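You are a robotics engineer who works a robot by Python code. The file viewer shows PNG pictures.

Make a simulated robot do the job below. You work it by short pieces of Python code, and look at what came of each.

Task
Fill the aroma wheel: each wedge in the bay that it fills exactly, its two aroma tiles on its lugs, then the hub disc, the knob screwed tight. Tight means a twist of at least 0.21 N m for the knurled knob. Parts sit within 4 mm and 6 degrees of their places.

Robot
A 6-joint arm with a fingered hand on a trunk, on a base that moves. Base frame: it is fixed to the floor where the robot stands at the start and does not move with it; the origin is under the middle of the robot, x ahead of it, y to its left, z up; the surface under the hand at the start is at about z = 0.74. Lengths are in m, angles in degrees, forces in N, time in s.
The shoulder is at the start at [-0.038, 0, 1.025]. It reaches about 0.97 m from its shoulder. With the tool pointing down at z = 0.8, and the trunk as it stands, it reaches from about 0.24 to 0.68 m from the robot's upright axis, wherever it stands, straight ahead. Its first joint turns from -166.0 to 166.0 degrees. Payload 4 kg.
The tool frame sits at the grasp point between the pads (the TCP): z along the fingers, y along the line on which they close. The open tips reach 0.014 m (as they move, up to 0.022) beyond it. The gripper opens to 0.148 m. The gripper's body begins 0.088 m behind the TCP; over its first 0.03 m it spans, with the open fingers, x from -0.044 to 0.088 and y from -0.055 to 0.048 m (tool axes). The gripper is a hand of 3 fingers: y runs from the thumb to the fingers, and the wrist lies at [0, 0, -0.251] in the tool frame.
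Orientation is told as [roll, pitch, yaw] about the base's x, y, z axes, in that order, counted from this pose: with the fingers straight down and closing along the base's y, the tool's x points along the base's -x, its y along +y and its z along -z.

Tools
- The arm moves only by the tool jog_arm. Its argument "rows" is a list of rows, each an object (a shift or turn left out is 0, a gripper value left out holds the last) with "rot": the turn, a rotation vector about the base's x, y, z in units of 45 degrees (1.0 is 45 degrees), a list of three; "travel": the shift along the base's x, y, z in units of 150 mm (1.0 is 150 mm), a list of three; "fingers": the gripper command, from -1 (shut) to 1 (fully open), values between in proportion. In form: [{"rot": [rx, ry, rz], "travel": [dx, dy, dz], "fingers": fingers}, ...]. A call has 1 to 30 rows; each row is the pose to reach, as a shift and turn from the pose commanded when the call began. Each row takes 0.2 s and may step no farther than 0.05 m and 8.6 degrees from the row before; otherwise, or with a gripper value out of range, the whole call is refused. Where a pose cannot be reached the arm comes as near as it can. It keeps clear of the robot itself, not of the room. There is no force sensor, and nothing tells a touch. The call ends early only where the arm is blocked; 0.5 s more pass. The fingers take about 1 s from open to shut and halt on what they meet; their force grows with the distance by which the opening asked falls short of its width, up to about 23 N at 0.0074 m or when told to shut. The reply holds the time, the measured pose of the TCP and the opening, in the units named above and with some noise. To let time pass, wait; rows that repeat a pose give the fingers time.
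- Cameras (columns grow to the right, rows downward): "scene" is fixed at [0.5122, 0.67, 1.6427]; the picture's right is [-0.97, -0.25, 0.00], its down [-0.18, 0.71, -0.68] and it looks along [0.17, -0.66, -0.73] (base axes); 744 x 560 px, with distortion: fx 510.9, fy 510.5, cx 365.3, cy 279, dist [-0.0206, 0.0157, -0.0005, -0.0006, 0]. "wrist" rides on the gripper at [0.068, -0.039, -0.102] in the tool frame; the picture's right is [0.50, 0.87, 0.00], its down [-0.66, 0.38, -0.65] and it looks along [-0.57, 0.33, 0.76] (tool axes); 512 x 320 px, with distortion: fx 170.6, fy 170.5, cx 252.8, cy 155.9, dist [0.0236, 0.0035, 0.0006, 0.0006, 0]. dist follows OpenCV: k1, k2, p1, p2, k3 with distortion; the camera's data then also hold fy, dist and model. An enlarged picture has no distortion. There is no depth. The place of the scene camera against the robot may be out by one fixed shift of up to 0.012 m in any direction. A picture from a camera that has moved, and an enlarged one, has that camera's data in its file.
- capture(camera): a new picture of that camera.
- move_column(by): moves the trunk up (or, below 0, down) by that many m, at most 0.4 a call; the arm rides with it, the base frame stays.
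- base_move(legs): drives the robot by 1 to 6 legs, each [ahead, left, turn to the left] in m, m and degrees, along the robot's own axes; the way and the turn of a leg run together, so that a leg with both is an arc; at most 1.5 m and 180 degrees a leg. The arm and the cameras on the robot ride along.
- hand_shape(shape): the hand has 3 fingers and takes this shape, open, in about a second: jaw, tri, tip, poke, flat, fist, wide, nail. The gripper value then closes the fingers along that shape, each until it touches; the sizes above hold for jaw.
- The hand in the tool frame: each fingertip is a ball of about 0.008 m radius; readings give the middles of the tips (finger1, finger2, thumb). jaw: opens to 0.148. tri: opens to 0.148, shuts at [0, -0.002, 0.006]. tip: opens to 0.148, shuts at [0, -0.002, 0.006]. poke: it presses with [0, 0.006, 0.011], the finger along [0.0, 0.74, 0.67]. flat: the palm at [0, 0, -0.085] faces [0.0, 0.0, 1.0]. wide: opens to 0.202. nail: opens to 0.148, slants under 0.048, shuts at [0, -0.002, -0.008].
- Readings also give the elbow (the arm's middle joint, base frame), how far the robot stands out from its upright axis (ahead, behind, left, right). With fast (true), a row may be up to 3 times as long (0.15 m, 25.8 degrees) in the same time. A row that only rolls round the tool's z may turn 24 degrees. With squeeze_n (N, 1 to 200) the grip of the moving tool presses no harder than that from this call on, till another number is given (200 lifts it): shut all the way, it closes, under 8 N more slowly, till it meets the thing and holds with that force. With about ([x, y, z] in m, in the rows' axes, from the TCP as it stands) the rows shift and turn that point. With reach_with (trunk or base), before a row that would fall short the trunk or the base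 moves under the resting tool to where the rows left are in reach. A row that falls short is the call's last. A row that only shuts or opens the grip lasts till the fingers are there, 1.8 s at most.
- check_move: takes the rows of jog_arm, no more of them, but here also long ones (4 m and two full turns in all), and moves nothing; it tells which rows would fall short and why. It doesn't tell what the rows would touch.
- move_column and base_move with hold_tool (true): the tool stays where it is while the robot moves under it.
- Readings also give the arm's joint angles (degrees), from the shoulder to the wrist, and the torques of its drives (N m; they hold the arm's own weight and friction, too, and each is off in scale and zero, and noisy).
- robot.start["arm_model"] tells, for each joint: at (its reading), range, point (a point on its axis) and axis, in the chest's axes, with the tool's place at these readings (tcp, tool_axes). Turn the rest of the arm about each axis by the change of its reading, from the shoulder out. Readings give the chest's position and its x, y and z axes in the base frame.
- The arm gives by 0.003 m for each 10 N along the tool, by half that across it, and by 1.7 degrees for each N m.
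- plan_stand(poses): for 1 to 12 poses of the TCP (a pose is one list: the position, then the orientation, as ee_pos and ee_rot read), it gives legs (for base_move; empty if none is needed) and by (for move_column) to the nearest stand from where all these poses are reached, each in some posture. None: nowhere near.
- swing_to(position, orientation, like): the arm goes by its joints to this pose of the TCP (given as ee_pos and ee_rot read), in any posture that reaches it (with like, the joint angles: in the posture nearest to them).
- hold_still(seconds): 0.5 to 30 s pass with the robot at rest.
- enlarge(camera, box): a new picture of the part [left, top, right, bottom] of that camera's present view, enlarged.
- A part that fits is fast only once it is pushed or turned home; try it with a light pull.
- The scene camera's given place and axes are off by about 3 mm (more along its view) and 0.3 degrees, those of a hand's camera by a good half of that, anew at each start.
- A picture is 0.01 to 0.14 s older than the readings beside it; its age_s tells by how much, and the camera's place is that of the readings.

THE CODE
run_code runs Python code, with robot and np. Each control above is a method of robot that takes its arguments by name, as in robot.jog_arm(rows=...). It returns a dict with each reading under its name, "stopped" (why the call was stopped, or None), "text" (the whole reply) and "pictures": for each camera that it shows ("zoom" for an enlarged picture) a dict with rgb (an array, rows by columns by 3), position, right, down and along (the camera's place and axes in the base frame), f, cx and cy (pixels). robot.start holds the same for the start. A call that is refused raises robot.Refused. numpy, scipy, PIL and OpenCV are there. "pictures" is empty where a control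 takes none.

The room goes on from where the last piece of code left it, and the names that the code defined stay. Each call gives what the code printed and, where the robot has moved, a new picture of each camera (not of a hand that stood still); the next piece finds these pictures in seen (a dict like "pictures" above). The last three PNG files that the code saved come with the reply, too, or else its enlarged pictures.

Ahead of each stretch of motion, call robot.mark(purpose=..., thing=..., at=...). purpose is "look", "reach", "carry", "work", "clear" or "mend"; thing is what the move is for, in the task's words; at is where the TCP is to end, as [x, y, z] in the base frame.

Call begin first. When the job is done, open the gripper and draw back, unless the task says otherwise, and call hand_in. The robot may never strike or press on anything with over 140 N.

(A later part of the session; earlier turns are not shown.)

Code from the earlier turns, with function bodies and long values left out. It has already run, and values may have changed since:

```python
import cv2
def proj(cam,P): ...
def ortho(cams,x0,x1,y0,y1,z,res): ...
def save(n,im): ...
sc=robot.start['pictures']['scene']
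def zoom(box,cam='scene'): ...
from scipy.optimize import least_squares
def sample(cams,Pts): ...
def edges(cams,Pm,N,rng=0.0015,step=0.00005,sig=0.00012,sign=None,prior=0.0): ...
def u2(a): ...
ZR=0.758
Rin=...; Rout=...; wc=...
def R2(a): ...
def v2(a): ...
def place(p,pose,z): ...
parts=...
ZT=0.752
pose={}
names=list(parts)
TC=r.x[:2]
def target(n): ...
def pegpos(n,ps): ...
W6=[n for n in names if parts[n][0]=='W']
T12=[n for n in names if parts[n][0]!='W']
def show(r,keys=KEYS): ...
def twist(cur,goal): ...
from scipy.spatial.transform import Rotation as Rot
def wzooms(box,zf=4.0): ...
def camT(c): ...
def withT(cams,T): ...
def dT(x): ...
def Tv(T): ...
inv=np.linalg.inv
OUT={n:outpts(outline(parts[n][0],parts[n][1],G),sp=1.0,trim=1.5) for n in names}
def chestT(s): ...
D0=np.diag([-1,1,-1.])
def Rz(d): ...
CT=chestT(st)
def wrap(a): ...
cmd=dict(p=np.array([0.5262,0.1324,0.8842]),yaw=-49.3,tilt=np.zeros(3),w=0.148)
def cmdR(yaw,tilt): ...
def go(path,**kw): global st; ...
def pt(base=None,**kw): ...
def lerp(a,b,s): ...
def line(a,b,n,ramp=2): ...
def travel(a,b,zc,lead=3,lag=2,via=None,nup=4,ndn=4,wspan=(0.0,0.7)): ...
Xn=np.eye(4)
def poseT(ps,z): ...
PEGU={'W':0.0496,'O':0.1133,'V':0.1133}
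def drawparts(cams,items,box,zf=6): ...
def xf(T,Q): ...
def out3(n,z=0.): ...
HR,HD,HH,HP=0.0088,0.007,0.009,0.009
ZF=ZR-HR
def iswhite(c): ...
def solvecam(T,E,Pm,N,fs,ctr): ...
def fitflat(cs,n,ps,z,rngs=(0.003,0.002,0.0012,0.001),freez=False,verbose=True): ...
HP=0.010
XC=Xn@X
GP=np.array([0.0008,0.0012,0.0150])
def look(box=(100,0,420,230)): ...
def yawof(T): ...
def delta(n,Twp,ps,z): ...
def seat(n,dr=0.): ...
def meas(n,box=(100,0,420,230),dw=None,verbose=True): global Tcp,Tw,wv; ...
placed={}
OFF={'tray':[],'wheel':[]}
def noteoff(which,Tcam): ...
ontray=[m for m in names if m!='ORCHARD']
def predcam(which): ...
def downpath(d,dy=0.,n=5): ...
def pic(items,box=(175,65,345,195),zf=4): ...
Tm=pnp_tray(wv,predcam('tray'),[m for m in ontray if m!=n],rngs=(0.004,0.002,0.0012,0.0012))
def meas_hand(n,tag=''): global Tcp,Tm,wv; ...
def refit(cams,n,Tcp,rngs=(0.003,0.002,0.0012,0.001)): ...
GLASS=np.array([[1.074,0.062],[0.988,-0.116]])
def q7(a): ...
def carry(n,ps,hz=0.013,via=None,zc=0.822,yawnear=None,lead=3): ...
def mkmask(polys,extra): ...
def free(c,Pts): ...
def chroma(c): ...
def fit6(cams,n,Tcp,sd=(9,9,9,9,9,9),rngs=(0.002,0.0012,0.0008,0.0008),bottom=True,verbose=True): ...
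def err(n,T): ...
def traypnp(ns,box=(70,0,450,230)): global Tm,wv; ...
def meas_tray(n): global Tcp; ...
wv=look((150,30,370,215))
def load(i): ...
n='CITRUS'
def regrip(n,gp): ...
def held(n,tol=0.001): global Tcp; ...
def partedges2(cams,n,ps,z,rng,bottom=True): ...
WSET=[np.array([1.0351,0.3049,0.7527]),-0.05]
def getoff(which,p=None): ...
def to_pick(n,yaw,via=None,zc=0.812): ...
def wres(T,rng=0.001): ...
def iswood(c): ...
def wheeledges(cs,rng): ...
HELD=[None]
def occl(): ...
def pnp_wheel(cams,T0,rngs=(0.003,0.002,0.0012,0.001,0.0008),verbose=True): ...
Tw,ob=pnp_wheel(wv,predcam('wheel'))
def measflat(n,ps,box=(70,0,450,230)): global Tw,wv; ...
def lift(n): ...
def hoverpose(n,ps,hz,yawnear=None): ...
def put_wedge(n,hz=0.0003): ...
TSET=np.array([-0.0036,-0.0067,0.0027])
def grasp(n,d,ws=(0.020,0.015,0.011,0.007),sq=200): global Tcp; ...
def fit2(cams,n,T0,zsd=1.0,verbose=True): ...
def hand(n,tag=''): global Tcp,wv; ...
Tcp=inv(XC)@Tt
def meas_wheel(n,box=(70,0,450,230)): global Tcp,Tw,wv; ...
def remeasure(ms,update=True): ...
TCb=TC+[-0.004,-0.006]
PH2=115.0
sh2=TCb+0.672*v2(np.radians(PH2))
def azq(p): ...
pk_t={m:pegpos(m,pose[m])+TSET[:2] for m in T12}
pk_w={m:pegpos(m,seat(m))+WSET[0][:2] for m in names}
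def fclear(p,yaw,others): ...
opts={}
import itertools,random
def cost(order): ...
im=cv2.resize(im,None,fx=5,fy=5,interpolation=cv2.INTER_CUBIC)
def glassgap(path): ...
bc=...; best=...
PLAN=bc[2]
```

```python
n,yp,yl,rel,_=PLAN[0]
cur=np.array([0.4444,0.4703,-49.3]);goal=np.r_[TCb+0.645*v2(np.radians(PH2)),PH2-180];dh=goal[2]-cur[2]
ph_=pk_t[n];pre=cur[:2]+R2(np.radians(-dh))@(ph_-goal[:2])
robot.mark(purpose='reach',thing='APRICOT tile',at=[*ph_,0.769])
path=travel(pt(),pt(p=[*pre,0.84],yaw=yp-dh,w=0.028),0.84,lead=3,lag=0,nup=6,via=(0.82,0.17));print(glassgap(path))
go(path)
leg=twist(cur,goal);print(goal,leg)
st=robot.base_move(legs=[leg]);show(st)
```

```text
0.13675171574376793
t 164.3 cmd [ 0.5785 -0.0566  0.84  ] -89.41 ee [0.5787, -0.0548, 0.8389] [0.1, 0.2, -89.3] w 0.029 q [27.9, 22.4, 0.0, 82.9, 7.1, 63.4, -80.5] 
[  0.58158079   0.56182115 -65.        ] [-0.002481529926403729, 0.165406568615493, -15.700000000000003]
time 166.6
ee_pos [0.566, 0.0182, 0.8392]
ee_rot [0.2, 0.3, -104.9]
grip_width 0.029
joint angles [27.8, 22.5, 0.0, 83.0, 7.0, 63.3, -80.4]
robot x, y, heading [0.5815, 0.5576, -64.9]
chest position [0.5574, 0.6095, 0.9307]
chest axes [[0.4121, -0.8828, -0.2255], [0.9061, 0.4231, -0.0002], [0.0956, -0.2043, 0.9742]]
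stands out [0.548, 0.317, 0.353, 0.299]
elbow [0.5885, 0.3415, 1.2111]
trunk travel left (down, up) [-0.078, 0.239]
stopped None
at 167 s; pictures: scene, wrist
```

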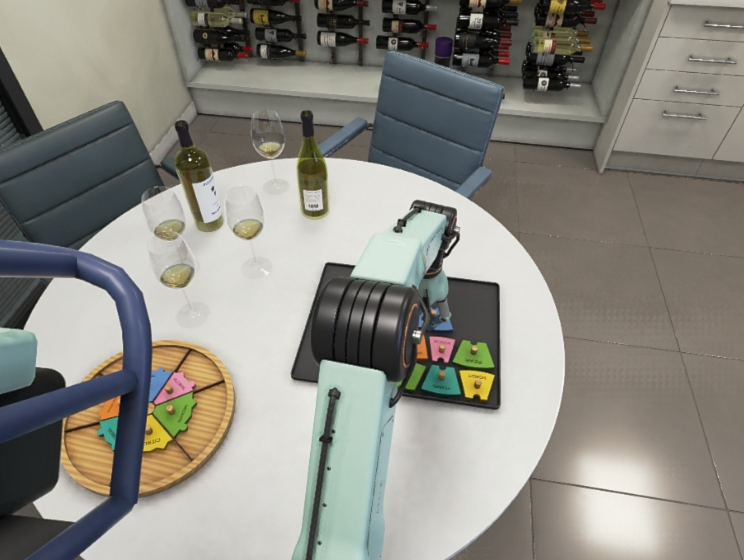

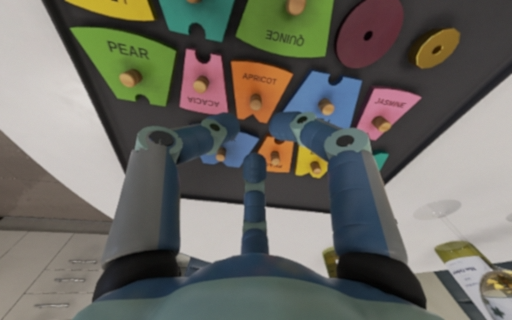

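```python
CT2=chestT(st);Mv=CT2@inv(CT);pnew=(Mv@np.r_[cmd['p'],1])[:3];print(pnew,yawof(Mv))
cmd['p']=np.r_[0.5*(pnew[:2]+np.array(st['ee_pos'][:2])),0.84];cmd['yaw']+=yawof(Mv);CT=CT2;sh=(CT@[0.03,0,0,1])[:3];print(cmd,sh)
def predcam(which):
    o,dy=getoff(which);T=np.eye(4);T[:3,:3]=cmdR(cmd['yaw']-dy,cmd['tilt'])@D0;T[:3,3]=cmd['p']-o;return T@XC
OFF['tray']=[(None,0,TSET.copy(),-0.25)]
def scenewheel(ms,show=True):
    cz=[zoom([l,t,l+124,t+93]) for l in (45,125) for t in (332,372,412)]
    a=np.radians(np.arange(0,360,1.));N=u2(a);E,s,ok=edges(cz,np.r_[wc,ZR]+Rout*N,N,0.003);ok&=iswhite(np.nan_to_num(sample(cz,E+0.001*N)))&iswood(np.nan_to_num(sample(cz,E-0.001*N)))
    r=least_squares(lambda p:(np.linalg.norm(E[ok,:2]-p,axis=1)-Rout)*1000,wc,loss='cauchy',f_scale=0.15);c=r.x;print('wheel moved mm',((c-wc)*1000).round(2),ok.sum())
    out={}
    for m in ms:
        ps,z,ob=fitflat(cz,m,placed[m]+np.r_[c,0],ZF+HP,verbose=False)
        if ob is None: continue
        ps=ps-np.r_[c,0];out[m]=ps;e=(pegpos(m,ps)-pegpos(m,seat(m)))@R2(target(m)[2])*1000
        print(m,len(ob[0]),'radial,side',e.round(2),'yaw',wrap(np.degrees(ps[2]-target(m)[2])).round(2),'med',np.median(abs(((ob[0]-ob[1])*ob[2]).sum(1))*1000).round(2))
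    if show: save('a.png',ortho(cz,wc[0]-0.165,wc[0]+0.165,wc[1]-0.165,wc[1]+0.165,ZF+HP,0.0004))
    return out
sw=scenewheel(W6)
traypnp(ontray);noteoff('tray',Tm)
```

```text
[0.56681183 0.01702763 0.8394674 ] -15.718706257506437
{'p': array([0.56640591, 0.01761381, 0.84      ]), 'yaw': np.float64(-105.12978531562645), 'tilt': array([0., 0., 0.]), 'w': np.float64(0.028)} [0.569763 0.583016 0.923935]
wheel moved mm [ 0.04 -0.01] 141
FLORAL 197 radial,side [ 0.77 -1.03] yaw 0.08 med 0.03
STONE FRUIT 64 radial,side [-0.86  0.59] yaw -0.13 med 0.02
CITRUS 117 radial,side [1.53 1.19] yaw -0.49 med 0.03
HERBAL 103 radial,side [ 0.13 -0.35] yaw 0.07 med 0.05
ORCHARD 242 radial,side [-0.27 -0.34] yaw -0.06 med 0.08
MINERAL 119 radial,side [-0.07 -0.97] yaw -0.12 med 0.04
n 851 med 0.05
tray offset [-3.2 -5.8  4. ] yaw -0.23 tilt [-0.01 -0.18]
at 167 s; pictures: a.png
```

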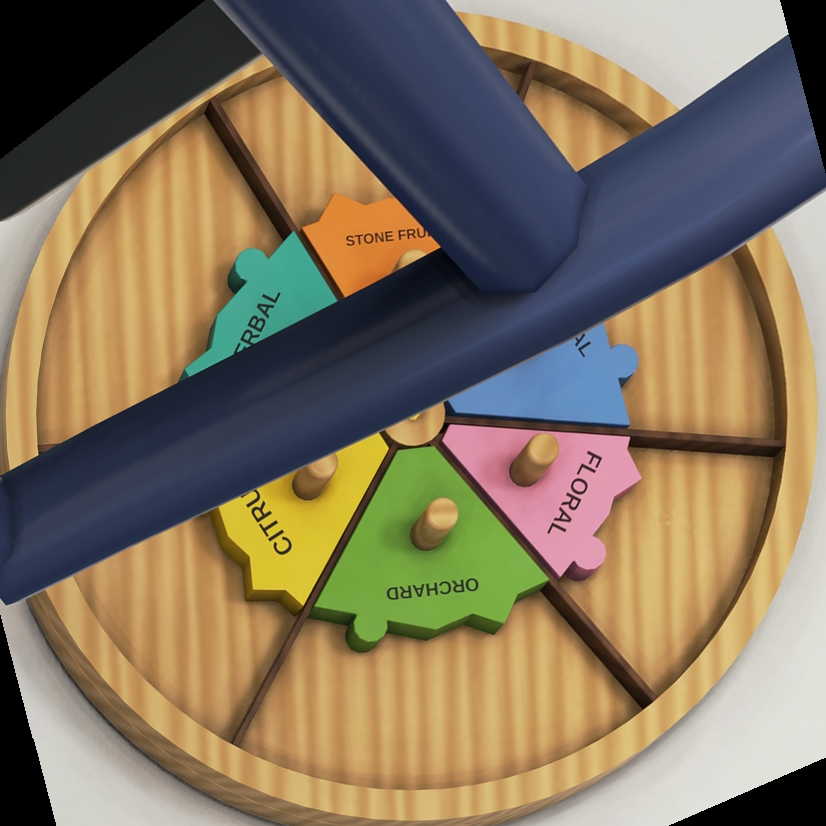

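```python
placed.update(sw);TSET=np.array([-0.0032,-0.0058,0.0037]);ZG=0.7703;WSET[0]=WSET[0]+[0.0004,0.0009,0.001]
def getoff(which,p=None): return (WSET[0],WSET[1]) if which=='wheel' else (TSET,-0.25)
def pickpos(n,yaw,ps=None):
    p=np.r_[pegpos(n,pose[n] if ps is None else ps),ZT]+TSET-Rz(yaw)@D0@GP;p[2]=ZG;return p
def meas_tray(n):
    global Tcp
    traypnp(ontray);noteoff('tray',Tm)
    Tcp=fit6(wv,n,inv(Tm)@poseT(pose[n],ZT),sd=(9,9,.01,.01,.01,9),bottom=False,verbose=False);M=Tm@Tcp;ps=np.r_[M[:2,3],np.radians(yawof(M))]
    print(n,'moved',((pegpos(n,ps)-pegpos(n,pose[n]))*1000).round(2),np.degrees(ps[2]-pose[n][2]).round(2),'pts',(abs(fit6.last[1])<0.2).sum());pose[n]=ps
    d1=xf(M,np.array([PEGU[parts[n][0]],0,0]))-xf(Tm@inv(XC),GP+[0,0,0.026]);d2=pickpos(n,cmd['yaw'])-cmd['p']
    d=np.r_[0.4*d1[:2]+0.6*d2[:2],d2[2]];print('to grasp',(d*1000).round(1));return d
def lift(n):
    robot.mark(purpose='carry',thing=n+' tile',at=(np.r_[pegpos(n,seat(n)),0.025]+WSET[0]).tolist())
    a=pt();go(line(a,pt(p=a['p']+[0,0,0.005]),4))
    if not held(n,0.0008): return False
    a=pt();go(line(a,pt(p=a['p']+[0,0,0.037]),6,3));return held(n,0.0012)
b=pt(p=pickpos(n,yp)+[0,0,0.026],yaw=yp,w=0.028);go(line(pt(),b,5));d=meas_tray(n)
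assert grasp(n,d);assert lift(n)
```

```text
t 168.0 cmd [0.5684 0.0185 0.7963] -105.11 ee [0.5671, 0.0186, 0.7957] [0.2, 0.3, -105.0] w 0.029 q [27.2, 25.0, 0.0, 86.0, 7.2, 57.7, -80.5] 
n 738 med 0.054
tray offset [-2.9 -5.6  2.7] yaw -0.2 tilt [ 0.06 -0.16]
APRICOT moved [-0.08  0.16] 0.02 pts 122
to grasp [ -0.    0.2 -26. ]
t 170.6 cmd [0.5683 0.0187 0.7703] -105.11 ee [0.568, 0.0179, 0.7714] [0.2, 0.3, -105.0] w 0.0204 q [26.9, 26.8, 0.0, 87.4, 7.4, 54.5, -80.6] 
[[0.0085, 0.0043, 0.0028], [-0.0088, 0.0065, 0.0021], [-0.0007, -0.0132, 0.0026]]
APRICOT change mm [-0.52  1.26 -0.53] deg [0.26 1.29 1.21] good 164 of 165
shut tool (array([ 0.0001, -0.0015,  0.0153]), 'yaw', np.float64(-21.04), 'tilt', array([0.06, 1.39]))
t 171.7 cmd [0.5683 0.0187 0.7753] -105.11 ee [0.5676, 0.0186, 0.7739] [0.2, 0.3, -105.0] w 0.0204 q [26.9, 26.7, 0.0, 87.1, 7.4, 55.0, -80.6] 
APRICOT change mm [-0.    0.02 -0.03] deg [-0.03 -0.1  -0.05] good 163 of 164
check tool (array([ 0.0001, -0.0015,  0.0153]), 'yaw', np.float64(-20.99), 'tilt', array([0.05, 1.29]))
t 173.2 cmd [0.5683 0.0187 0.8123] -105.11 ee [0.5686, 0.0164, 0.8102] [0.2, 0.3, -105.0] w 0.0205 q [27.3, 24.2, 0.0, 84.7, 7.1, 59.7, -80.3] 
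APRICOT change mm [0.1  0.07 0.1 ] deg [-1.56 -0.43 -1.81] good 155 of 163
check tool (array([ 0.0001, -0.0016,  0.0153]), 'yaw', np.float64(-19.19), 'tilt', array([1.37, 0.35]))
at 173 s; pictures: scene, wrist, a.png
```

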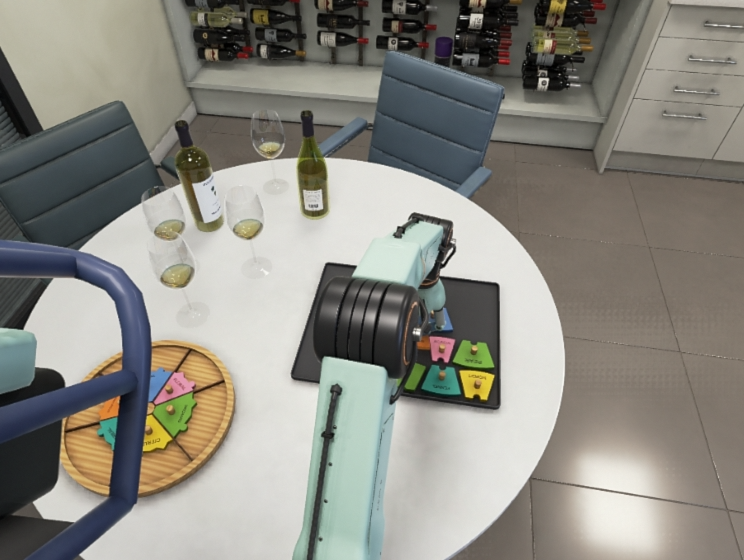

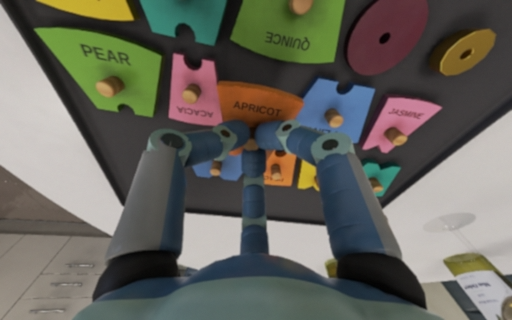

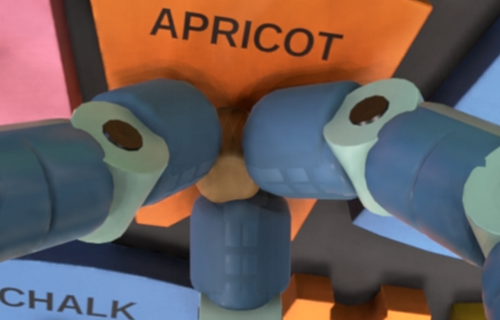

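```python
def toolcmd(Tp,yawnear=None):
    """commanded pose that brings the held part to the pose Tp (wheel frame)"""
    o,oy=getoff('wheel');Tt=Tp@inv(XC@Tcp);M=Tt[:3,:3]@D0
    ax=np.cross([0,0,1.],M[:,2]);s=np.linalg.norm(ax);tilt=ax/max(s,1e-12)*np.degrees(np.arcsin(s))
    y=yawof(Rot.from_rotvec(np.radians(-tilt)).as_matrix()@M)+oy;ref=cmd['yaw'] if yawnear is None else yawnear
    return pt(p=Tt[:3,3]+o,yaw=ref+wrap(y-ref),tilt=tilt)
WEDGE={parts[m][1]:m for m in W6}
def tileT(n,dr,hz,tau,side=None):
    a=target(n)[2]
    if side is None:
        w=WEDGE[parts[n][1]];side=0.3*((0.092*v2(a)@R2(target(w)[2])@R2(placed[w][2]).T+placed[w][:2]-0.092*v2(a))@v2(a+np.pi/2))
    R=Rz(np.degrees(a))@Rot.from_euler('y',-tau,degrees=True).as_matrix();T=np.eye(4);T[:3,:3]=R
    T[:3,3]=np.r_[(0.1133+dr)*v2(a)+side*v2(a+np.pi/2),HP/2+hz]-R@[0.1133,0,-HP/2];return T
def carry_tile(n,yl,via=None,lead=1,hz=0.016):
    b=toolcmd(tileT(n,0.004,hz,6),yl);path=travel(pt(),b,0.826,lead=lead,lag=3,via=via,nup=lead+2,ndn=5)
    print('rows',len(path),'glass gap',round(glassgap(path),3),'q7',round(q7(b)));assert glassgap(path)>0.024 and abs(q7(b))<160
    robot.mark(purpose='carry',thing=n+' tile',at=toolcmd(tileT(n,0,0,0),yl)['p'].tolist())
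    if len(path)>30: go(path[:len(path)//2]);go(path[len(path)//2:])
    else: go(path)
    if n in ontray: ontray.remove(n)
ZG=0.7695
carry_tile(n,yl);meas_wheel(n);remeasure([WEDGE[parts[n][1]]],False)
```

```text
rows 22 glass gap 0.103 q7 67
t 178.1 cmd [1.1439 0.3416 0.7948] -180.05 ee [1.144, 0.3425, 0.7931] [-3.0, 6.4, 180.0] w 0.0205 q [-42.6, 32.8, 0.0, 75.9, -4.1, 57.0, 68.5] 
APRICOT change mm [-0.19 -0.11 -0.3 ] deg [-1.02 -0.32 -0.39] good 123 of 163
wheel [39, 68, 28, 10] med 0.082 p90 0.23 x [ 1.07  1.96 -1.41 -0.05 -0.17  0.03]
wheel offset [1034.4  303.7  755.2] yaw 0.09 tilt [ 3.28 -6.18]
tilt [ 1.06 -6.46] tool [ 0.     -0.0015  0.0156]
APRICOT radial,side [4.98 1.59] height 14.24 yaw err -0.35
119 STONE FRUIT radial,side [1.01 0.34] height 0.2 yaw err -0.21
at 178 s; pictures: scene, wrist, a.png
```

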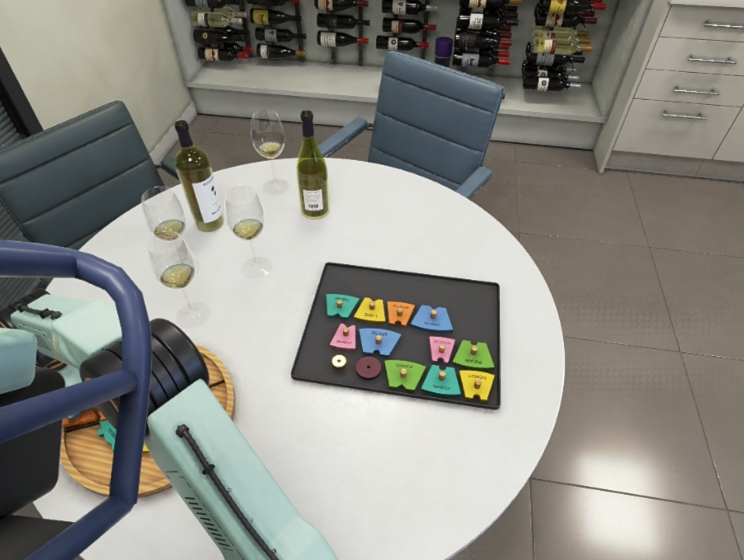

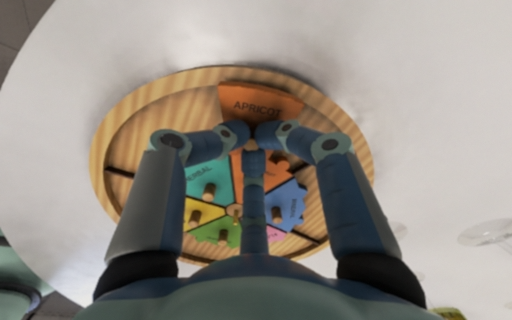

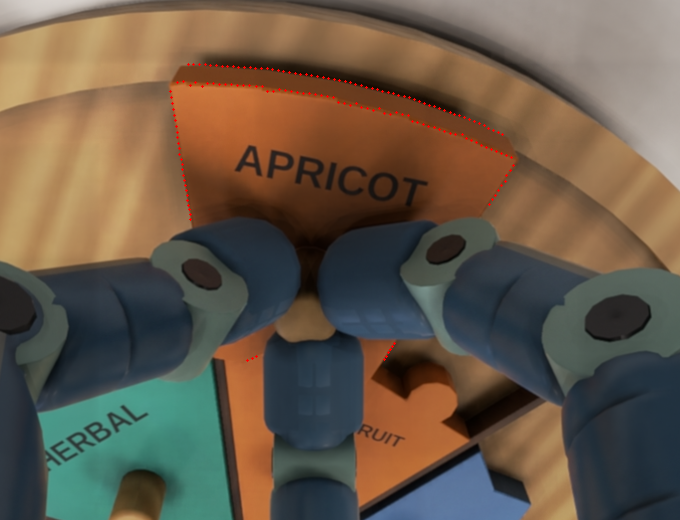

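```python
def notcov(cs,Pm,hulls):
    pm=proj(cs[0],Pm);keep=np.ones(len(Pm),bool)
    for Q in hulls:
        hull=cv2.convexHull(proj(cs[0],Q).astype(np.float32))
        keep&=np.array([k and cv2.pointPolygonTest(hull,(float(a),float(b)),True)<-6 for (a,b),k in zip(pm,keep)],bool)
    return keep
def heldhull(T):
    return [] if HELD[0] is None else [xf(T@Tcp,np.vstack([out3(HELD[0])[::3],out3(HELD[0],-HP)[::3]]))]
_we=wheeledges
def wheeledges(cs,rng):
    E,Pm,N,K=_we(cs,rng);out=[(E,Pm,N,K)];cp=cs[0]['position'];T=camT(cs[0]);hh=heldhull(T)
    a=np.radians(np.arange(0,360,1.));N=u2(a)
    for R_,sg,k in ((Rin,1,4),(Rout,-1,5)):
        Pm=R_*N+[0,0,HR];fc=((Pm-cp)*N).sum(1)
        keep=(fc<(0.008 if k==4 else -0.012))&(np.linalg.norm(Pm-cp,axis=1)<0.22)&free(cs[0],Pm-N*rng)&free(cs[0],Pm+N*rng)
        keep&=notcov(cs,Pm,hh+([place(OUT[m][0][::3],placed[m],HP) for m in placed] if k==4 else []))
        if keep.sum()<3: continue
        E,s,ok=edges(cs,Pm[keep],N[keep],rng,step=max(0.00005,rng/30),sig=max(0.00013,rng/16),sign=np.full(keep.sum(),sg),prior=0.3)
        ci=np.nan_to_num(sample(cs,E-0.0005*sg*N[keep]));co=np.nan_to_num(sample(cs,E+0.0005*sg*N[keep]));ok&=iswood(co)&(ci[:,0]<0.88*co[:,0])&(s>25)
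        out.append((E[ok],Pm[keep][ok],N[keep][ok],np.full(ok.sum(),k)))
    for m in placed:
        if m in SKIP: continue
        E,Pm,N,_=partedges2(cs,m,placed[m],HP+0.0002,rng,bottom=False)
        if len(E)==0: continue
        k=notcov(cs,Pm,hh);k[1::2]=False;out.append((E[k],Pm[k],N[k],np.full(k.sum(),6)))
    return [np.concatenate([o[i] for o in out]) for i in range(4)]
SKIP=[]
def look(box=(70,0,450,255)): return wzooms(box)
wv=look();Tw,ob=pnp_wheel(wv,predcam('wheel'));noteoff('wheel',Tw);err(n,Tw@Tcp)
E,Pm,N,K=wheeledges(withT(wv,Tw),0.0008);r=((E-Pm)*N).sum(1)*1000;print([(k,int((K==k).sum()),np.percentile(r[K==k],[20,50,80]).round(2).tolist()) for k in range(7) if (K==k).any()])
remeasure(W6,False)
save('a.png',drawparts(wv,[xf(inv(Tw),Pm)],[80,40,400,255],3.3))
```

```text
wheel [38, 69, 41, 24] med 0.112 p90 0.36 x [ 0.23  2.95 -0.47 -0.38 -0.38  0.29]
wheel offset [1035.3  302.7  754.3] yaw -0.2 tilt [ 2.98 -6.37]
APRICOT radial,side [4.49 2.81] height 15.17 yaw err -0.05
[(0, 38, [0.13, 0.28, 0.49]), (1, 70, [-0.09, 0.16, 0.47]), (2, 41, [0.5, 0.65, 0.68]), (3, 23, [-0.6, -0.07, 0.33]), (4, 46, [-0.15, -0.07, -0.01]), (5, 29, [-0.13, -0.07, 0.0]), (6, 354, [-0.04, 0.11, 0.3])]
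46 FLORAL radial,side [ 1.02 -0.5 ] height 0.2 yaw err 0.08
102 STONE FRUIT radial,side [-0.64  0.61] height 0.2 yaw err -0.02
95 CITRUS radial,side [0.65 0.77] height 0.2 yaw err -0.36
91 HERBAL radial,side [ 0.01 -0.45] height 0.2 yaw err 0.11
141 ORCHARD radial,side [-0.37 -0.41] height 0.2 yaw err 0.06
75 MINERAL radial,side [-0.54 -1.64] height 0.2 yaw err 1.12
at 178 s; pictures: a.png
```

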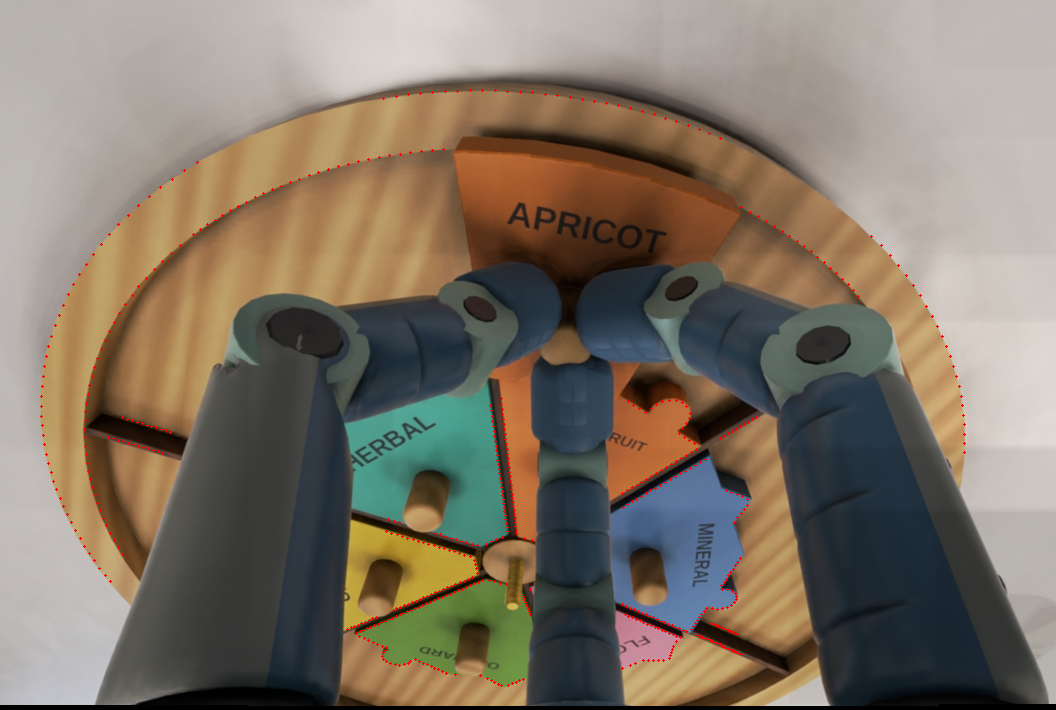

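```python
def pnp_wheel(cams,T0,rngs=(0.003,0.002,0.0015,0.0012,0.001),verbose=True,sd=(2,2,1.5,0.2,0.2,0.15)):
    for c in cams:
        if 'log' not in c: c['log']=c['rgb']
    ctr=dT(np.r_[(T0@inv(XC))[:3,3]-[0,0,0.015],0,0,0]);sc_=np.array([.001,.001,.001,.01745,.01745,.01745]);sd=np.array(sd);x=np.zeros(6)
    TX=lambda x:ctr@dT(x*sc_)@inv(ctr)@T0
    for i,rng in enumerate(rngs):
        T=TX(x);cs=withT(cams,T);E,Pm,N,K=wheeledges(cs,rng)
        rc=(E-T[:3,3])@T[:3,:3];dv=Pm-T[:3,3];sl=abs((dv*N).sum(1)/dv[:,2]);dist=np.linalg.norm(dv,axis=1)
        sg=np.sqrt(np.where(K==6,0.3,0.1)**2+(np.where(K==6,0.3,0.2)*sl)**2+(0.08*dist/0.15*np.sqrt(1+sl**2))**2)
        fs=max(1.2,rng*1000*1.5)
        def rr(x):
            Tn=TX(x);d=rc@Tn[:3,:3].T;q=Tn[:3,3]+d*((Pm[:,2]-Tn[2,3])/d[:,2])[:,None];return ((q-Pm)*N).sum(1)*1000
        def f(x):
            r=rr(x)/sg;return np.r_[np.sign(r)*fs*np.sqrt(np.log1p((r/fs)**2))*0.3,x/sd]
        r=least_squares(f,x);x=r.x
    e=rr(x);s=np.sqrt(np.diag(inv(r.jac.T@r.jac)))
    if verbose: print('wheel',[int((K==k).sum()) for k in range(7)],'med',np.median(abs(e/sg)).round(2),'x',x.round(2),'sd',s[:3].round(2))
    pnp_wheel.last=(E,Pm,N,K,e)
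    return TX(x),(E,Pm,N,K)
Tw,ob=pnp_wheel(wv,predcam('wheel'));noteoff('wheel',Tw);err(n,Tw@Tcp)
E,Pm,N,K,e=pnp_wheel.last;print([(k,np.percentile(e[K==k],[20,50,80]).round(2).tolist()) for k in range(7) if (K==k).any()])
SKIP=list(W6);T2,ob=pnp_wheel(wv,predcam('wheel'));err(n,T2@Tcp);SKIP=[]
remeasure(['STONE FRUIT','HERBAL'],False)
print('reported camera vs command',(Tv(inv(predcam('wheel')@inv(XC))@dT(np.r_[-WSET[0],0,0,0])@camT(wv[0])@inv(Xn))*[1e3,1e3,1e3,57.3,57.3,57.3]).round(2))
```

```text
wheel [38, 69, 41, 24, 45, 29, 348] med 0.63 x [ 0.34  2.8  -0.74 -0.39 -0.34  0.25] sd [0.09 0.17 0.18]
wheel offset [1035.1  302.8  754.5] yaw -0.17 tilt [ 2.96 -6.33]
APRICOT radial,side [4.55 2.63] height 14.91 yaw err -0.09
[(0, [0.01, 0.1, 0.23]), (1, [-0.09, 0.03, 0.22]), (2, [0.53, 0.82, 0.88]), (3, [-0.85, -0.82, -0.49]), (4, [-0.06, -0.04, 0.01]), (5, [-0.06, -0.01, 0.07]), (6, [-0.2, 0.2, 0.41])]
wheel [39, 68, 49, 24, 46, 28, 0] med 0.36 x [ 0.6   2.14 -1.14 -0.1  -0.38  0.02] sd [0.1  0.21 0.22]
APRICOT radial,side [4.59 1.92] height 14.51 yaw err -0.35
113 STONE FRUIT radial,side [-0.28  0.58] height 0.2 yaw err -0.07
90 HERBAL radial,side [ 0.15 -0.74] height 0.2 yaw err 0.07
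reported camera vs command [-0.01 -0.07  2.18 -0.37  0.31 -0.19]
at 178 s; pictures: none, as the robot has not moved
```

```python
b=toolcmd(tileT(n,0.004,0.0150,6));print(b)
go(line(pt(),b,2)+[b,b]);meas_wheel(n,(70,0,450,255))
SKIP=list(W6);T2,ob=pnp_wheel(wv,predcam('wheel'));err(n,T2@Tcp);SKIP=[]
```

```text
{'p': array([1.14422298, 0.34156365, 0.79411027]), 'yaw': np.float64(-179.61717589970925), 'tilt': array([ 4.19514534, -5.37003838,  0.        ]), 'w': np.float64(0.007)}
t 179.0 cmd [1.1442 0.3416 0.7941] -179.62 ee [1.144, 0.3417, 0.7929] [-3.8, 5.8, -179.6] w 0.0205 q [-42.3, 33.5, 0.0, 74.6, -3.4, 58.6, 67.3] 
APRICOT change mm [-0.07  0.07 -0.38] deg [-0.3   0.27  0.38] good 137 of 164
wheel [40, 68, 45, 26, 46, 28, 353] med 0.66 x [-0.26  2.13 -0.88 -0.41 -0.24  0.29] sd [0.08 0.17 0.17]
wheel offset [1035.7  303.5  754.7] yaw -0.18 tilt [ 3.81 -5.58]
tilt [ 1.21 -5.74] tool [-0.0001 -0.0015  0.0159]
APRICOT radial,side [3.89 2.38] height 13.69 yaw err 0.71
wheel [40, 69, 49, 27, 45, 27, 0] med 0.28 x [-0.05  1.56 -1.25 -0.11 -0.32  0.09] sd [0.1  0.22 0.21]
APRICOT radial,side [3.9  1.77] height 13.34 yaw err 0.49
at 179 s; pictures: scene, wrist, a.png
```

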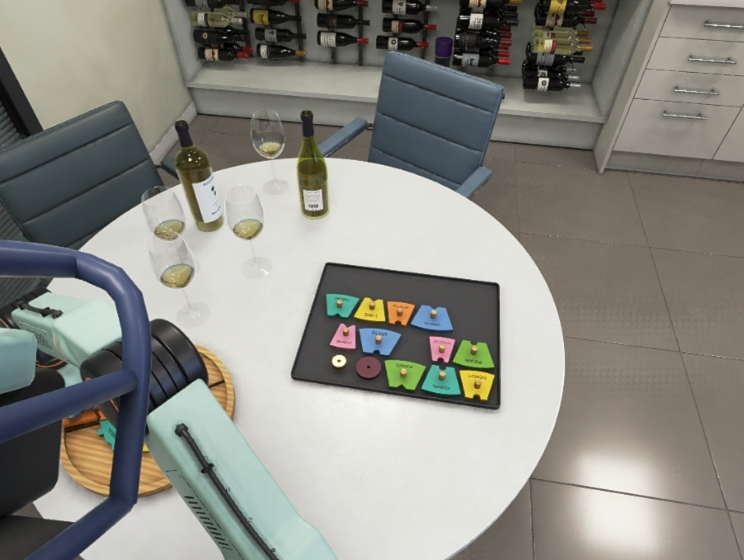

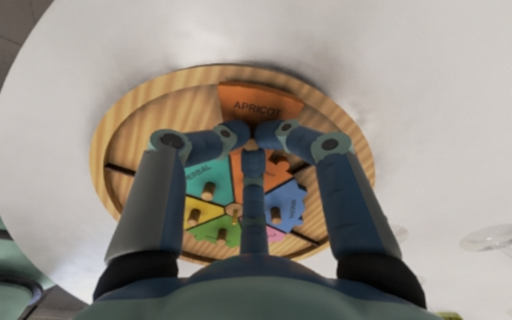

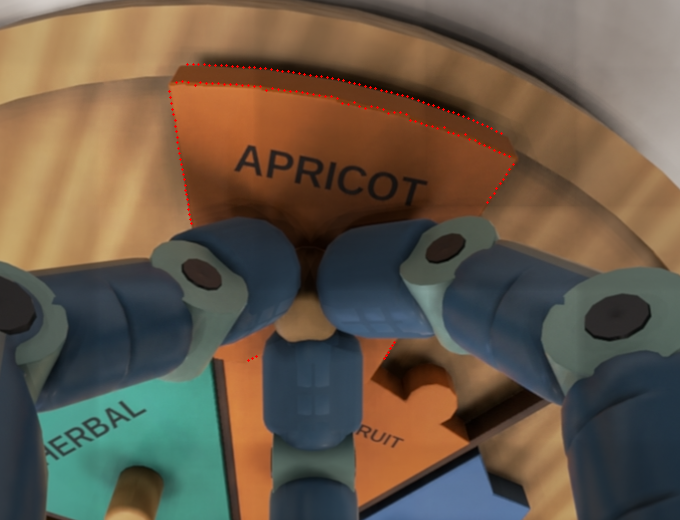

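```python
WSET[0]=np.array([1.0355,0.3039,0.7545]);WSET[1]=-0.08
def engage(n):
    a=pt();A=toolcmd(tileT(n,0.0038,0.0074,6));B=toolcmd(tileT(n,-0.0004,0.0072,6))
    assert np.linalg.norm((A['p']-a['p'])[:2])<0.005 and abs(A['yaw']-a['yaw'])<5
    path=[]
    for l,v in zip((0.6,0.95,1,1),(0.08,0.35,0.75,1)):
        d=lerp(a,A,l);d['p'][2]=a['p'][2]+(A['p'][2]-a['p'][2])*v;path.append(d)
    return path+line(A,B,3)
go(engage(n));SKIP=[WEDGE[parts[n][1]]];meas_wheel(n,(70,0,450,255));remeasure(SKIP,False)
```

```text
t 180.6 cmd [1.1402 0.3382 0.7874] -180.01 ee [1.1397, 0.3371, 0.7878] [-4.2, 5.6, 179.8] w 0.0205 q [-41.5, 33.7, 0.0, 75.1, -2.8, 58.0, 66.9] 
APRICOT change mm [0.07 0.04 0.21] deg [ 0.09 -0.02 -0.14] good 141 of 164
wheel [45, 77, 68, 37, 71, 7, 273] med 0.71 x [-0.03 -0.3   0.22 -0.2  -0.02  0.19] sd [0.06 0.1  0.15]
wheel offset [1035.5  304.1  754.3] yaw -0.06 tilt [ 4.38 -5.53]
tilt [ 1.87 -5.66] tool [-0.     -0.0016  0.0157]
APRICOT radial,side [-1.02 -0.02] height 7.6 yaw err 0.06
122 STONE FRUIT radial,side [-0.19  0.37] height 0.2 yaw err 0.11
at 181 s; pictures: scene, wrist, a.png
```

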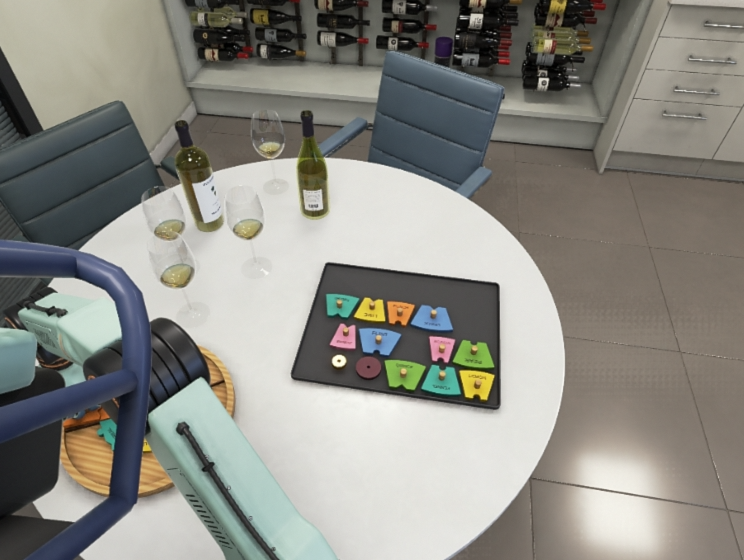

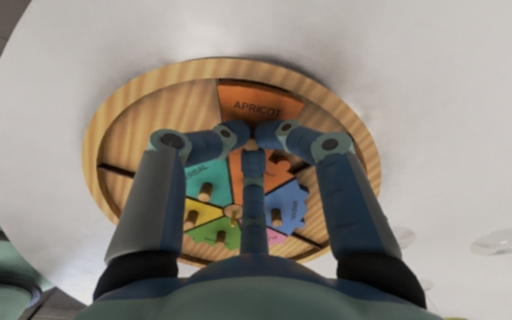

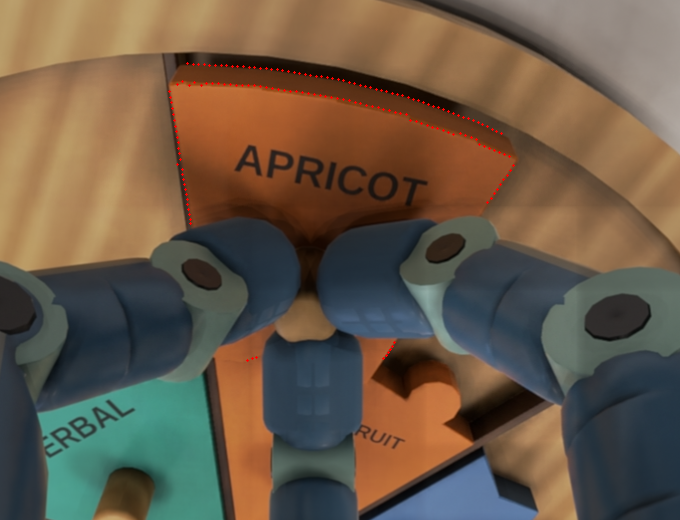

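```python
def settle(n):
    a=pt();C=toolcmd(tileT(n,-0.0003,0.0036,5));Dd=toolcmd(tileT(n,-0.0002,0.0004,0))
    return [lerp(a,C,0.45),C,lerp(C,Dd,0.55),Dd,Dd,pt(Dd,w=0.028)]
go(settle(n));SKIP=[n];measflat(n,seat(n),(70,0,450,255));SKIP=[]
```

```text
t 182.9 cmd [1.1424 0.3389 0.7806] -180.0 ee [1.1418, 0.3388, 0.7802] [-2.1, 0.1, -180.0] w 0.0274 q [-43.2, 37.3, 0.0, 69.5, -7.4, 64.6, 70.8] 
wheel [36, 53, 64, 27, 70, 42, 366] med 0.62 x [-1.08  0.19  1.15 -0.18 -0.09  0.17] sd [0.06 0.12 0.15]
wheel offset [1036.6  303.7  753.3] yaw -0.25 tilt [2.33 0.04]
APRICOT change [-1.28  0.42 -0.22 -0.17  0.42  0.33] sd [0.13 0.08 0.23 0.53 0.32 0.14] pts 118 0 med 0.038 p80 0.12
free z 0.0098 tilt [-0.3   0.34]
APRICOT radial,side [-1.05  0.4 ] height 0.2 yaw err 0.17
at 183 s; pictures: scene, wrist, a.png
```

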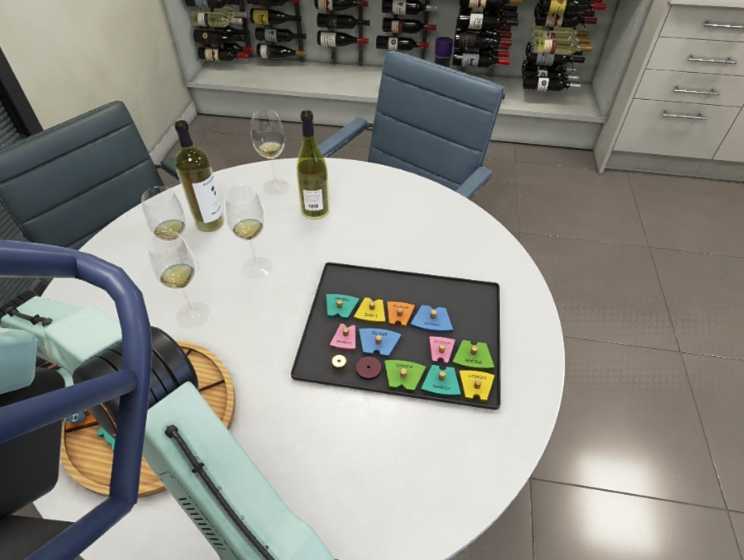

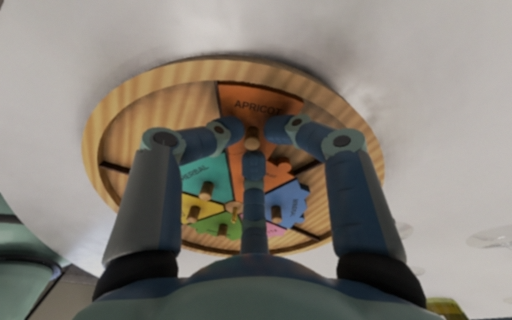

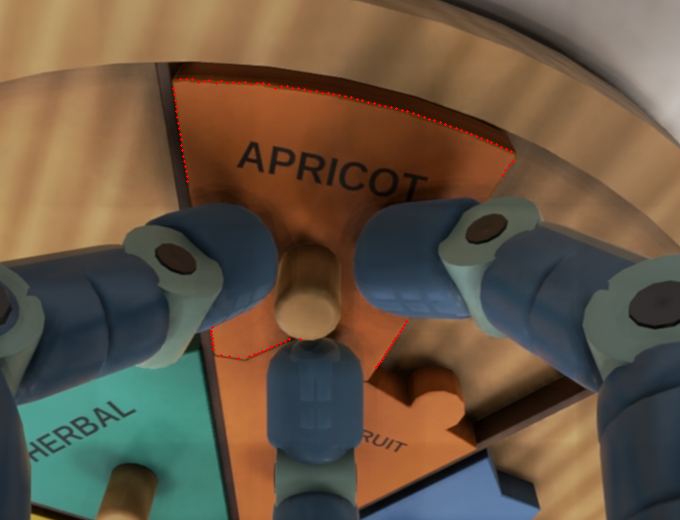

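```python
WSET[0]=np.array([1.0357,0.3039,0.7541])
def to_pick(n,yaw,via=None,zc=0.814):
    p=pickpos(n,yaw);b=pt(p=p+[0,0,0.026],yaw=yaw,w=0.028,tilt=np.zeros(3));path=travel(pt(),b,zc,lead=3,lag=2,via=via,nup=4,ndn=4)
    print('rows',len(path),'glass gap',round(glassgap(path),3),'q7',round(q7(b)));assert glassgap(path)>0.024 and abs(q7(b))<160
    robot.mark(purpose='reach',thing=n+' tile',at=p.tolist());HELD[0]=None
    if len(path)>30: go(path[:len(path)//2]);go(path[len(path)//2:])
    else: go(path)
    return meas_tray(n)
def trial(n):
    robot.mark(purpose='carry',thing=n+' tile',at=(np.r_[pegpos(n,seat(n)),0.025]+WSET[0]).tolist())
    a=pt();go(line(a,pt(p=a['p']+[0,0,0.005]),4));return held(n,0.0007)
def fetch(i,via1=None,via2=None):
    global n
    n,yp,yl,rel,_=PLAN[i];d=to_pick(n,yp,via1);assert grasp(n,d),'grip off centre';assert trial(n),'slipping'
    carry_tile(n,yl,via2,lead=4);meas_wheel(n,(70,0,450,255))
fetch(1)
```

```text
rows 23 glass gap 0.126 q7 -73
t 187.8 cmd [0.4998 0.088  0.7955] -115.12 ee [0.5008, 0.0871, 0.7934] [-0.1, 0.2, -114.9] w 0.0273 q [35.5, 17.5, 0.0, 101.1, 9.7, 51.3, -81.0] 
n 677 med 0.054
tray offset [-4.1 -5.   3.7] yaw -0.28 tilt [ 0.24 -0.03]
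FENNEL moved [0.02 0.01] -0.06 pts 162
to grasp [ -0.4   0.2 -26. ]
t 190.2 cmd [0.4995 0.0882 0.7695] -115.12 ee [0.4989, 0.0876, 0.7687] [-0.1, 0.1, -114.9] w 0.0211 q [35.2, 19.8, 0.0, 102.3, 10.1, 47.8, -81.4] 
[[0.0085, 0.005, 0.0019], [-0.0099, 0.0047, 0.0026], [-0.0003, -0.0126, 0.0034]]
FENNEL change mm [-0.17  0.37  1.49] deg [-0.71  0.48 -1.65] good 214 of 215
shut tool (array([ 0.0007, -0.0007,  0.0133]), 'yaw', np.float64(-28.01), 'tilt', array([0.93, 0.3 ]))
t 191.1 cmd [0.4995 0.0882 0.7745] -115.12 ee [0.4987, 0.0889, 0.7726] [-0.1, 0.1, -114.9] w 0.0211 q [35.3, 19.4, 0.0, 102.4, 10.1, 48.2, -81.5] 
FENNEL change mm [ 0.01 -0.06  0.06] deg [-0.39  0.25 -0.09] good 215 of 215
check tool (array([ 0.0007, -0.0007,  0.0132]), 'yaw', np.float64(-27.91), 'tilt', array([1.39, 0.34]))
rows 25 glass gap 0.169 q7 51
t 196.5 cmd [1.1131 0.3879 0.7931] -160.31 ee [1.1128, 0.3878, 0.7917] [-3.9, 5.9, -160.2] w 0.0211 q [-44.9, 28.3, 0.0, 85.3, -2.9, 55.2, 50.5] 
FENNEL change mm [-0.07 -0.06 -0.32] deg [-1.13 -0.23  1.25] good 196 of 212
wheel [51, 70, 6, 1, 42, 26, 368] med 0.51 x [ 0.41 -0.84 -1.1  -0.25 -0.21  0.25] sd [0.16 0.15 0.16]
wheel offset [1035.3  304.7  755.2] yaw -0.15 tilt [ 5.61 -4.07]
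tilt [ 3.61 -5.23] tool [ 0.0007 -0.0006  0.0136]
FENNEL radial,side [ 3.09 -0.99] height 14.54 yaw err 1.54
at 197 s; pictures: scene, wrist, a.png
```

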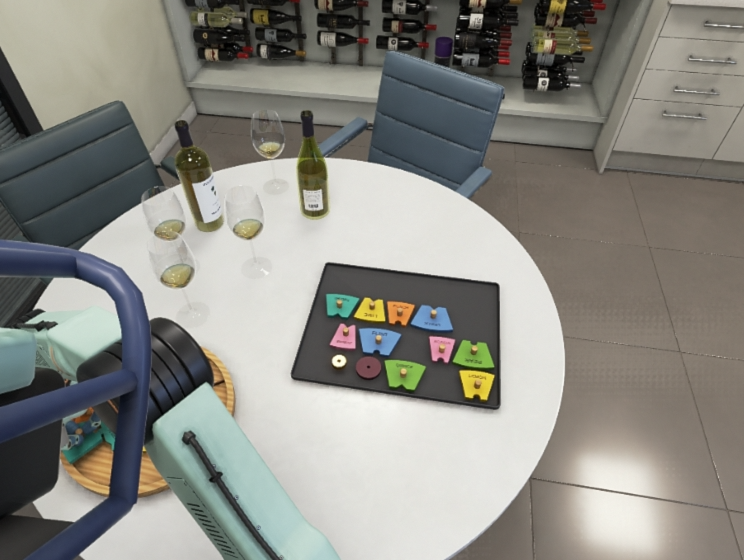

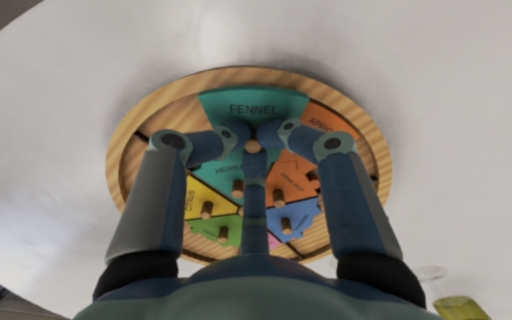

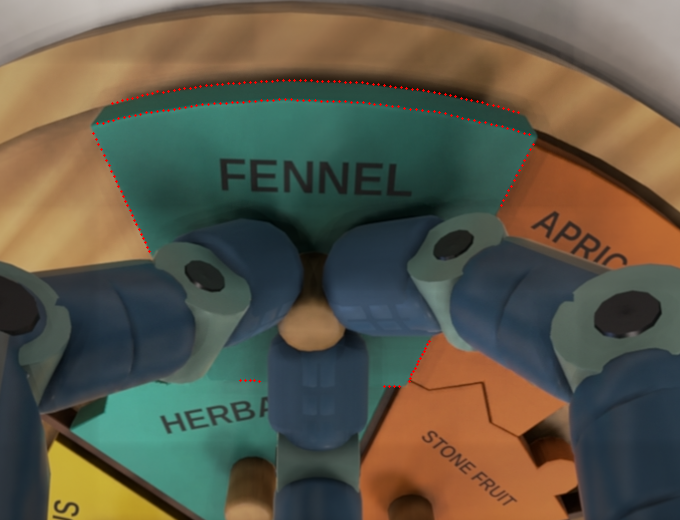

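```python
BOX=(70,0,450,255)
def blend(k,kz):
    o=OFF['wheel'][-1][2];WSET[0]=WSET[0]+np.array([k,k,kz])*(o-WSET[0])
def insert(n):
    global SKIP
    base=WSET[0].copy();blend(0.4,0.5)
    go(engage(n));w=WEDGE[parts[n][1]];SKIP=[w];meas_wheel(n,BOX);remeasure([w],False);SKIP=[]
    T=Tw@Tcp;pm=xf(T,np.array([0.1133,0,-HP/2]));e=(pm[:2]-pegpos(n,seat(n)))@R2(target(n)[2])*1000
    assert -2.2<e[0]<1.3 and abs(e[1])<1.8 and abs(wrap(yawof(T)-np.degrees(target(n)[2])))<2.5,('not engaged',e)
    blend(0.7,0.5);go(settle(n));SKIP=[n];z,tl=measflat(n,seat(n),BOX);SKIP=[]
    WSET[0]=0.6*base+0.4*WSET[0];assert z<0.0115 and abs(tl).max()<1.8,'not flat'
insert(n)
```

```text
t 198.3 cmd [1.1102 0.3849 0.7852] -161.51 ee [1.11, 0.3842, 0.7837] [-4.8, 5.2, -161.5] w 0.0212 q [-44.2, 29.1, 0.0, 85.0, -2.6, 55.5, 51.1] 
FENNEL change mm [0.12 0.04 0.1 ] deg [ 0.39 -0.25 -0.59] good 203 of 214
wheel [59, 78, 13, 7, 71, 12, 322] med 0.48 x [ 0.03 -0.78 -0.82 -0.4  -0.32  0.15] sd [0.13 0.13 0.13]
wheel offset [1035.6  304.9  755.5] yaw -0.05 tilt [ 6.06 -3.23]
tilt [ 4.48 -4.23] tool [ 0.0008 -0.0007  0.0135]
FENNEL radial,side [-1.37 -0.57] height 6.46 yaw err -0.39
70 HERBAL radial,side [-0.25  0.05] height 0.2 yaw err -0.44
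t 199.9 cmd [1.1116 0.3869 0.7789] -161.05 ee [1.1123, 0.3849, 0.7777] [-1.6, -0.1, -160.9] w 0.0258 q [-46.9, 31.2, 0.0, 82.6, -9.7, 58.6, 57.2] 
wheel [39, 58, 6, 3, 78, 44, 443] med 0.46 x [-0.21 -1.51  0.53 -0.14 -0.22  0.11] sd [0.12 0.12 0.12]
wheel offset [1035.9  306.2  754.5] yaw -0.2 tilt [1.43 0.79]
FENNEL change [-1.01 -0.43 -0.3   0.18  0.36 -0.2 ] sd [0.07 0.07 0.12 0.31 0.15 0.12] pts 136 0 med 0.038 p80 0.08
free z 0.0097 tilt [-0.14  0.38]
FENNEL radial,side [-0.76 -0.51] height 0.2 yaw err -0.23
at 200 s; pictures: scene, wrist, a.png
```

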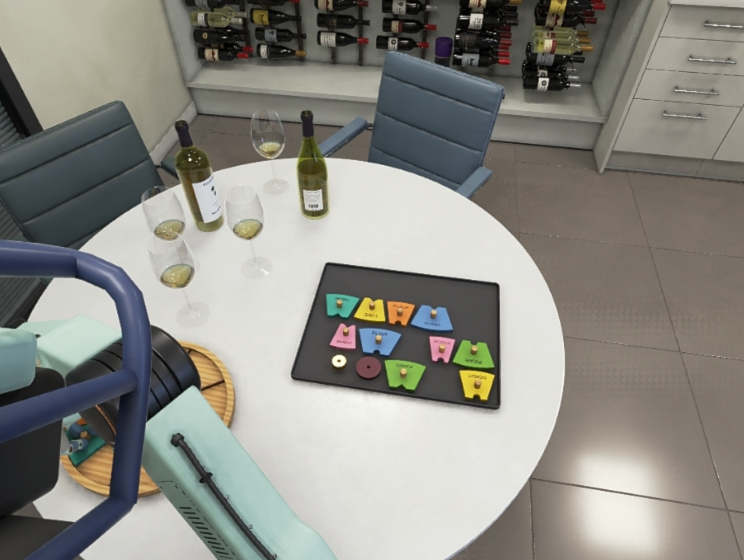

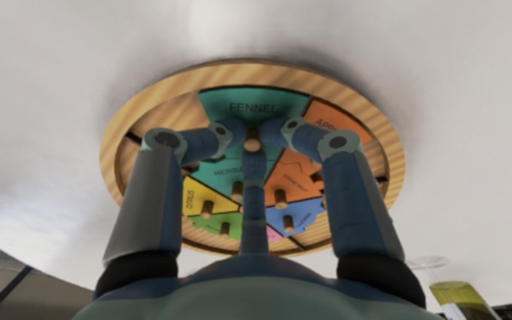

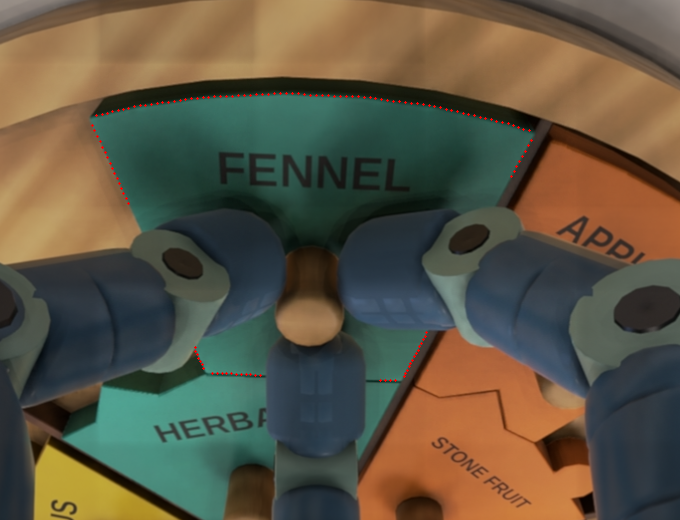

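```python
def settle(n):
    a=pt();C=toolcmd(tileT(n,0.0,0.0036,5));Dd=toolcmd(tileT(n,0.0003,0.0004,0))
    return [lerp(a,C,0.45),C,lerp(C,Dd,0.55),Dd,Dd,pt(Dd,w=0.028)]
fetch(2,None,(0.86,0.16))
```

```text
rows 23 glass gap 0.112 q7 -61
t 204.8 cmd [ 0.6162 -0.0525  0.7955] -115.11 ee [0.6154, -0.0532, 0.7929] [0.0, 0.1, -115.1] w 0.0283 q [22.3, 36.3, 0.0, 64.5, 5.4, 67.2, -63.8] 
n 431 med 0.093
tray offset [-2.7 -5.7  4. ] yaw -0.04 tilt [-0.11  0.03]
PEACH moved [0.29 0.08] -0.19 pts 88
to grasp [  0.5   0.2 -26. ]
t 207.4 cmd [ 0.6167 -0.0523  0.7695] -115.11 ee [0.6175, -0.0526, 0.7681] [0.0, 0.0, -115.2] w 0.0224 q [22.0, 37.8, 0.0, 66.1, 5.5, 64.1, -63.7] 
[[0.0085, 0.0048, 0.0025], [-0.0088, 0.0066, 0.001], [-0.0006, -0.013, 0.0033]]
PEACH change mm [0.09 0.09 2.41] deg [ 2.31 -1.7  -1.6 ] good 110 of 134
shut tool (array([ 0.001 , -0.0004,  0.0124]), 'yaw', np.float64(151.86), 'tilt', array([2.82, 0.26]))
t 208.3 cmd [ 0.6167 -0.0523  0.7745] -115.11 ee [0.6166, -0.0538, 0.7726] [0.1, 0.0, -115.2] w 0.0224 q [22.1, 37.6, 0.0, 65.8, 5.4, 64.6, -63.7] 
PEACH change mm [-0.29 -0.1   0.6 ] deg [ 0.01  0.43 -0.34] good 126 of 136
check tool (array([ 0.0012, -0.0006,  0.0118]), 'yaw', np.float64(152.19), 'tilt', array([ 2.63, -0.12]))
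rows 24 glass gap 0.082 q7 -82
t 213.5 cmd [1.1521 0.2918 0.7923] -34.41 ee [1.151, 0.2934, 0.7926] [0.3, -5.2, -33.9] w 0.0214 q [-40.9, 36.9, 0.0, 67.9, -10.2, 60.4, -76.6] 
PEACH change mm [-0.25 -0.12 -0.15] deg [-0.07  0.88 -0.07] good 106 of 135
wheel [0, 0, 0, 0, 0, 0, 258] med 0.38 x [ 2.03 -0.08  1.45 -0.06  0.09  0.02] sd [0.2  0.16 0.35]
wheel offset [1033.6  304.3  753. ] yaw -0.11 tilt [-2.97 -4.49]
tilt [-0.7  -4.99] tool [ 0.0014 -0.0009  0.012 ]
PEACH radial,side [5.27 0.12] height 17.24 yaw err -0.04
at 213 s; pictures: scene, wrist, a.png
```

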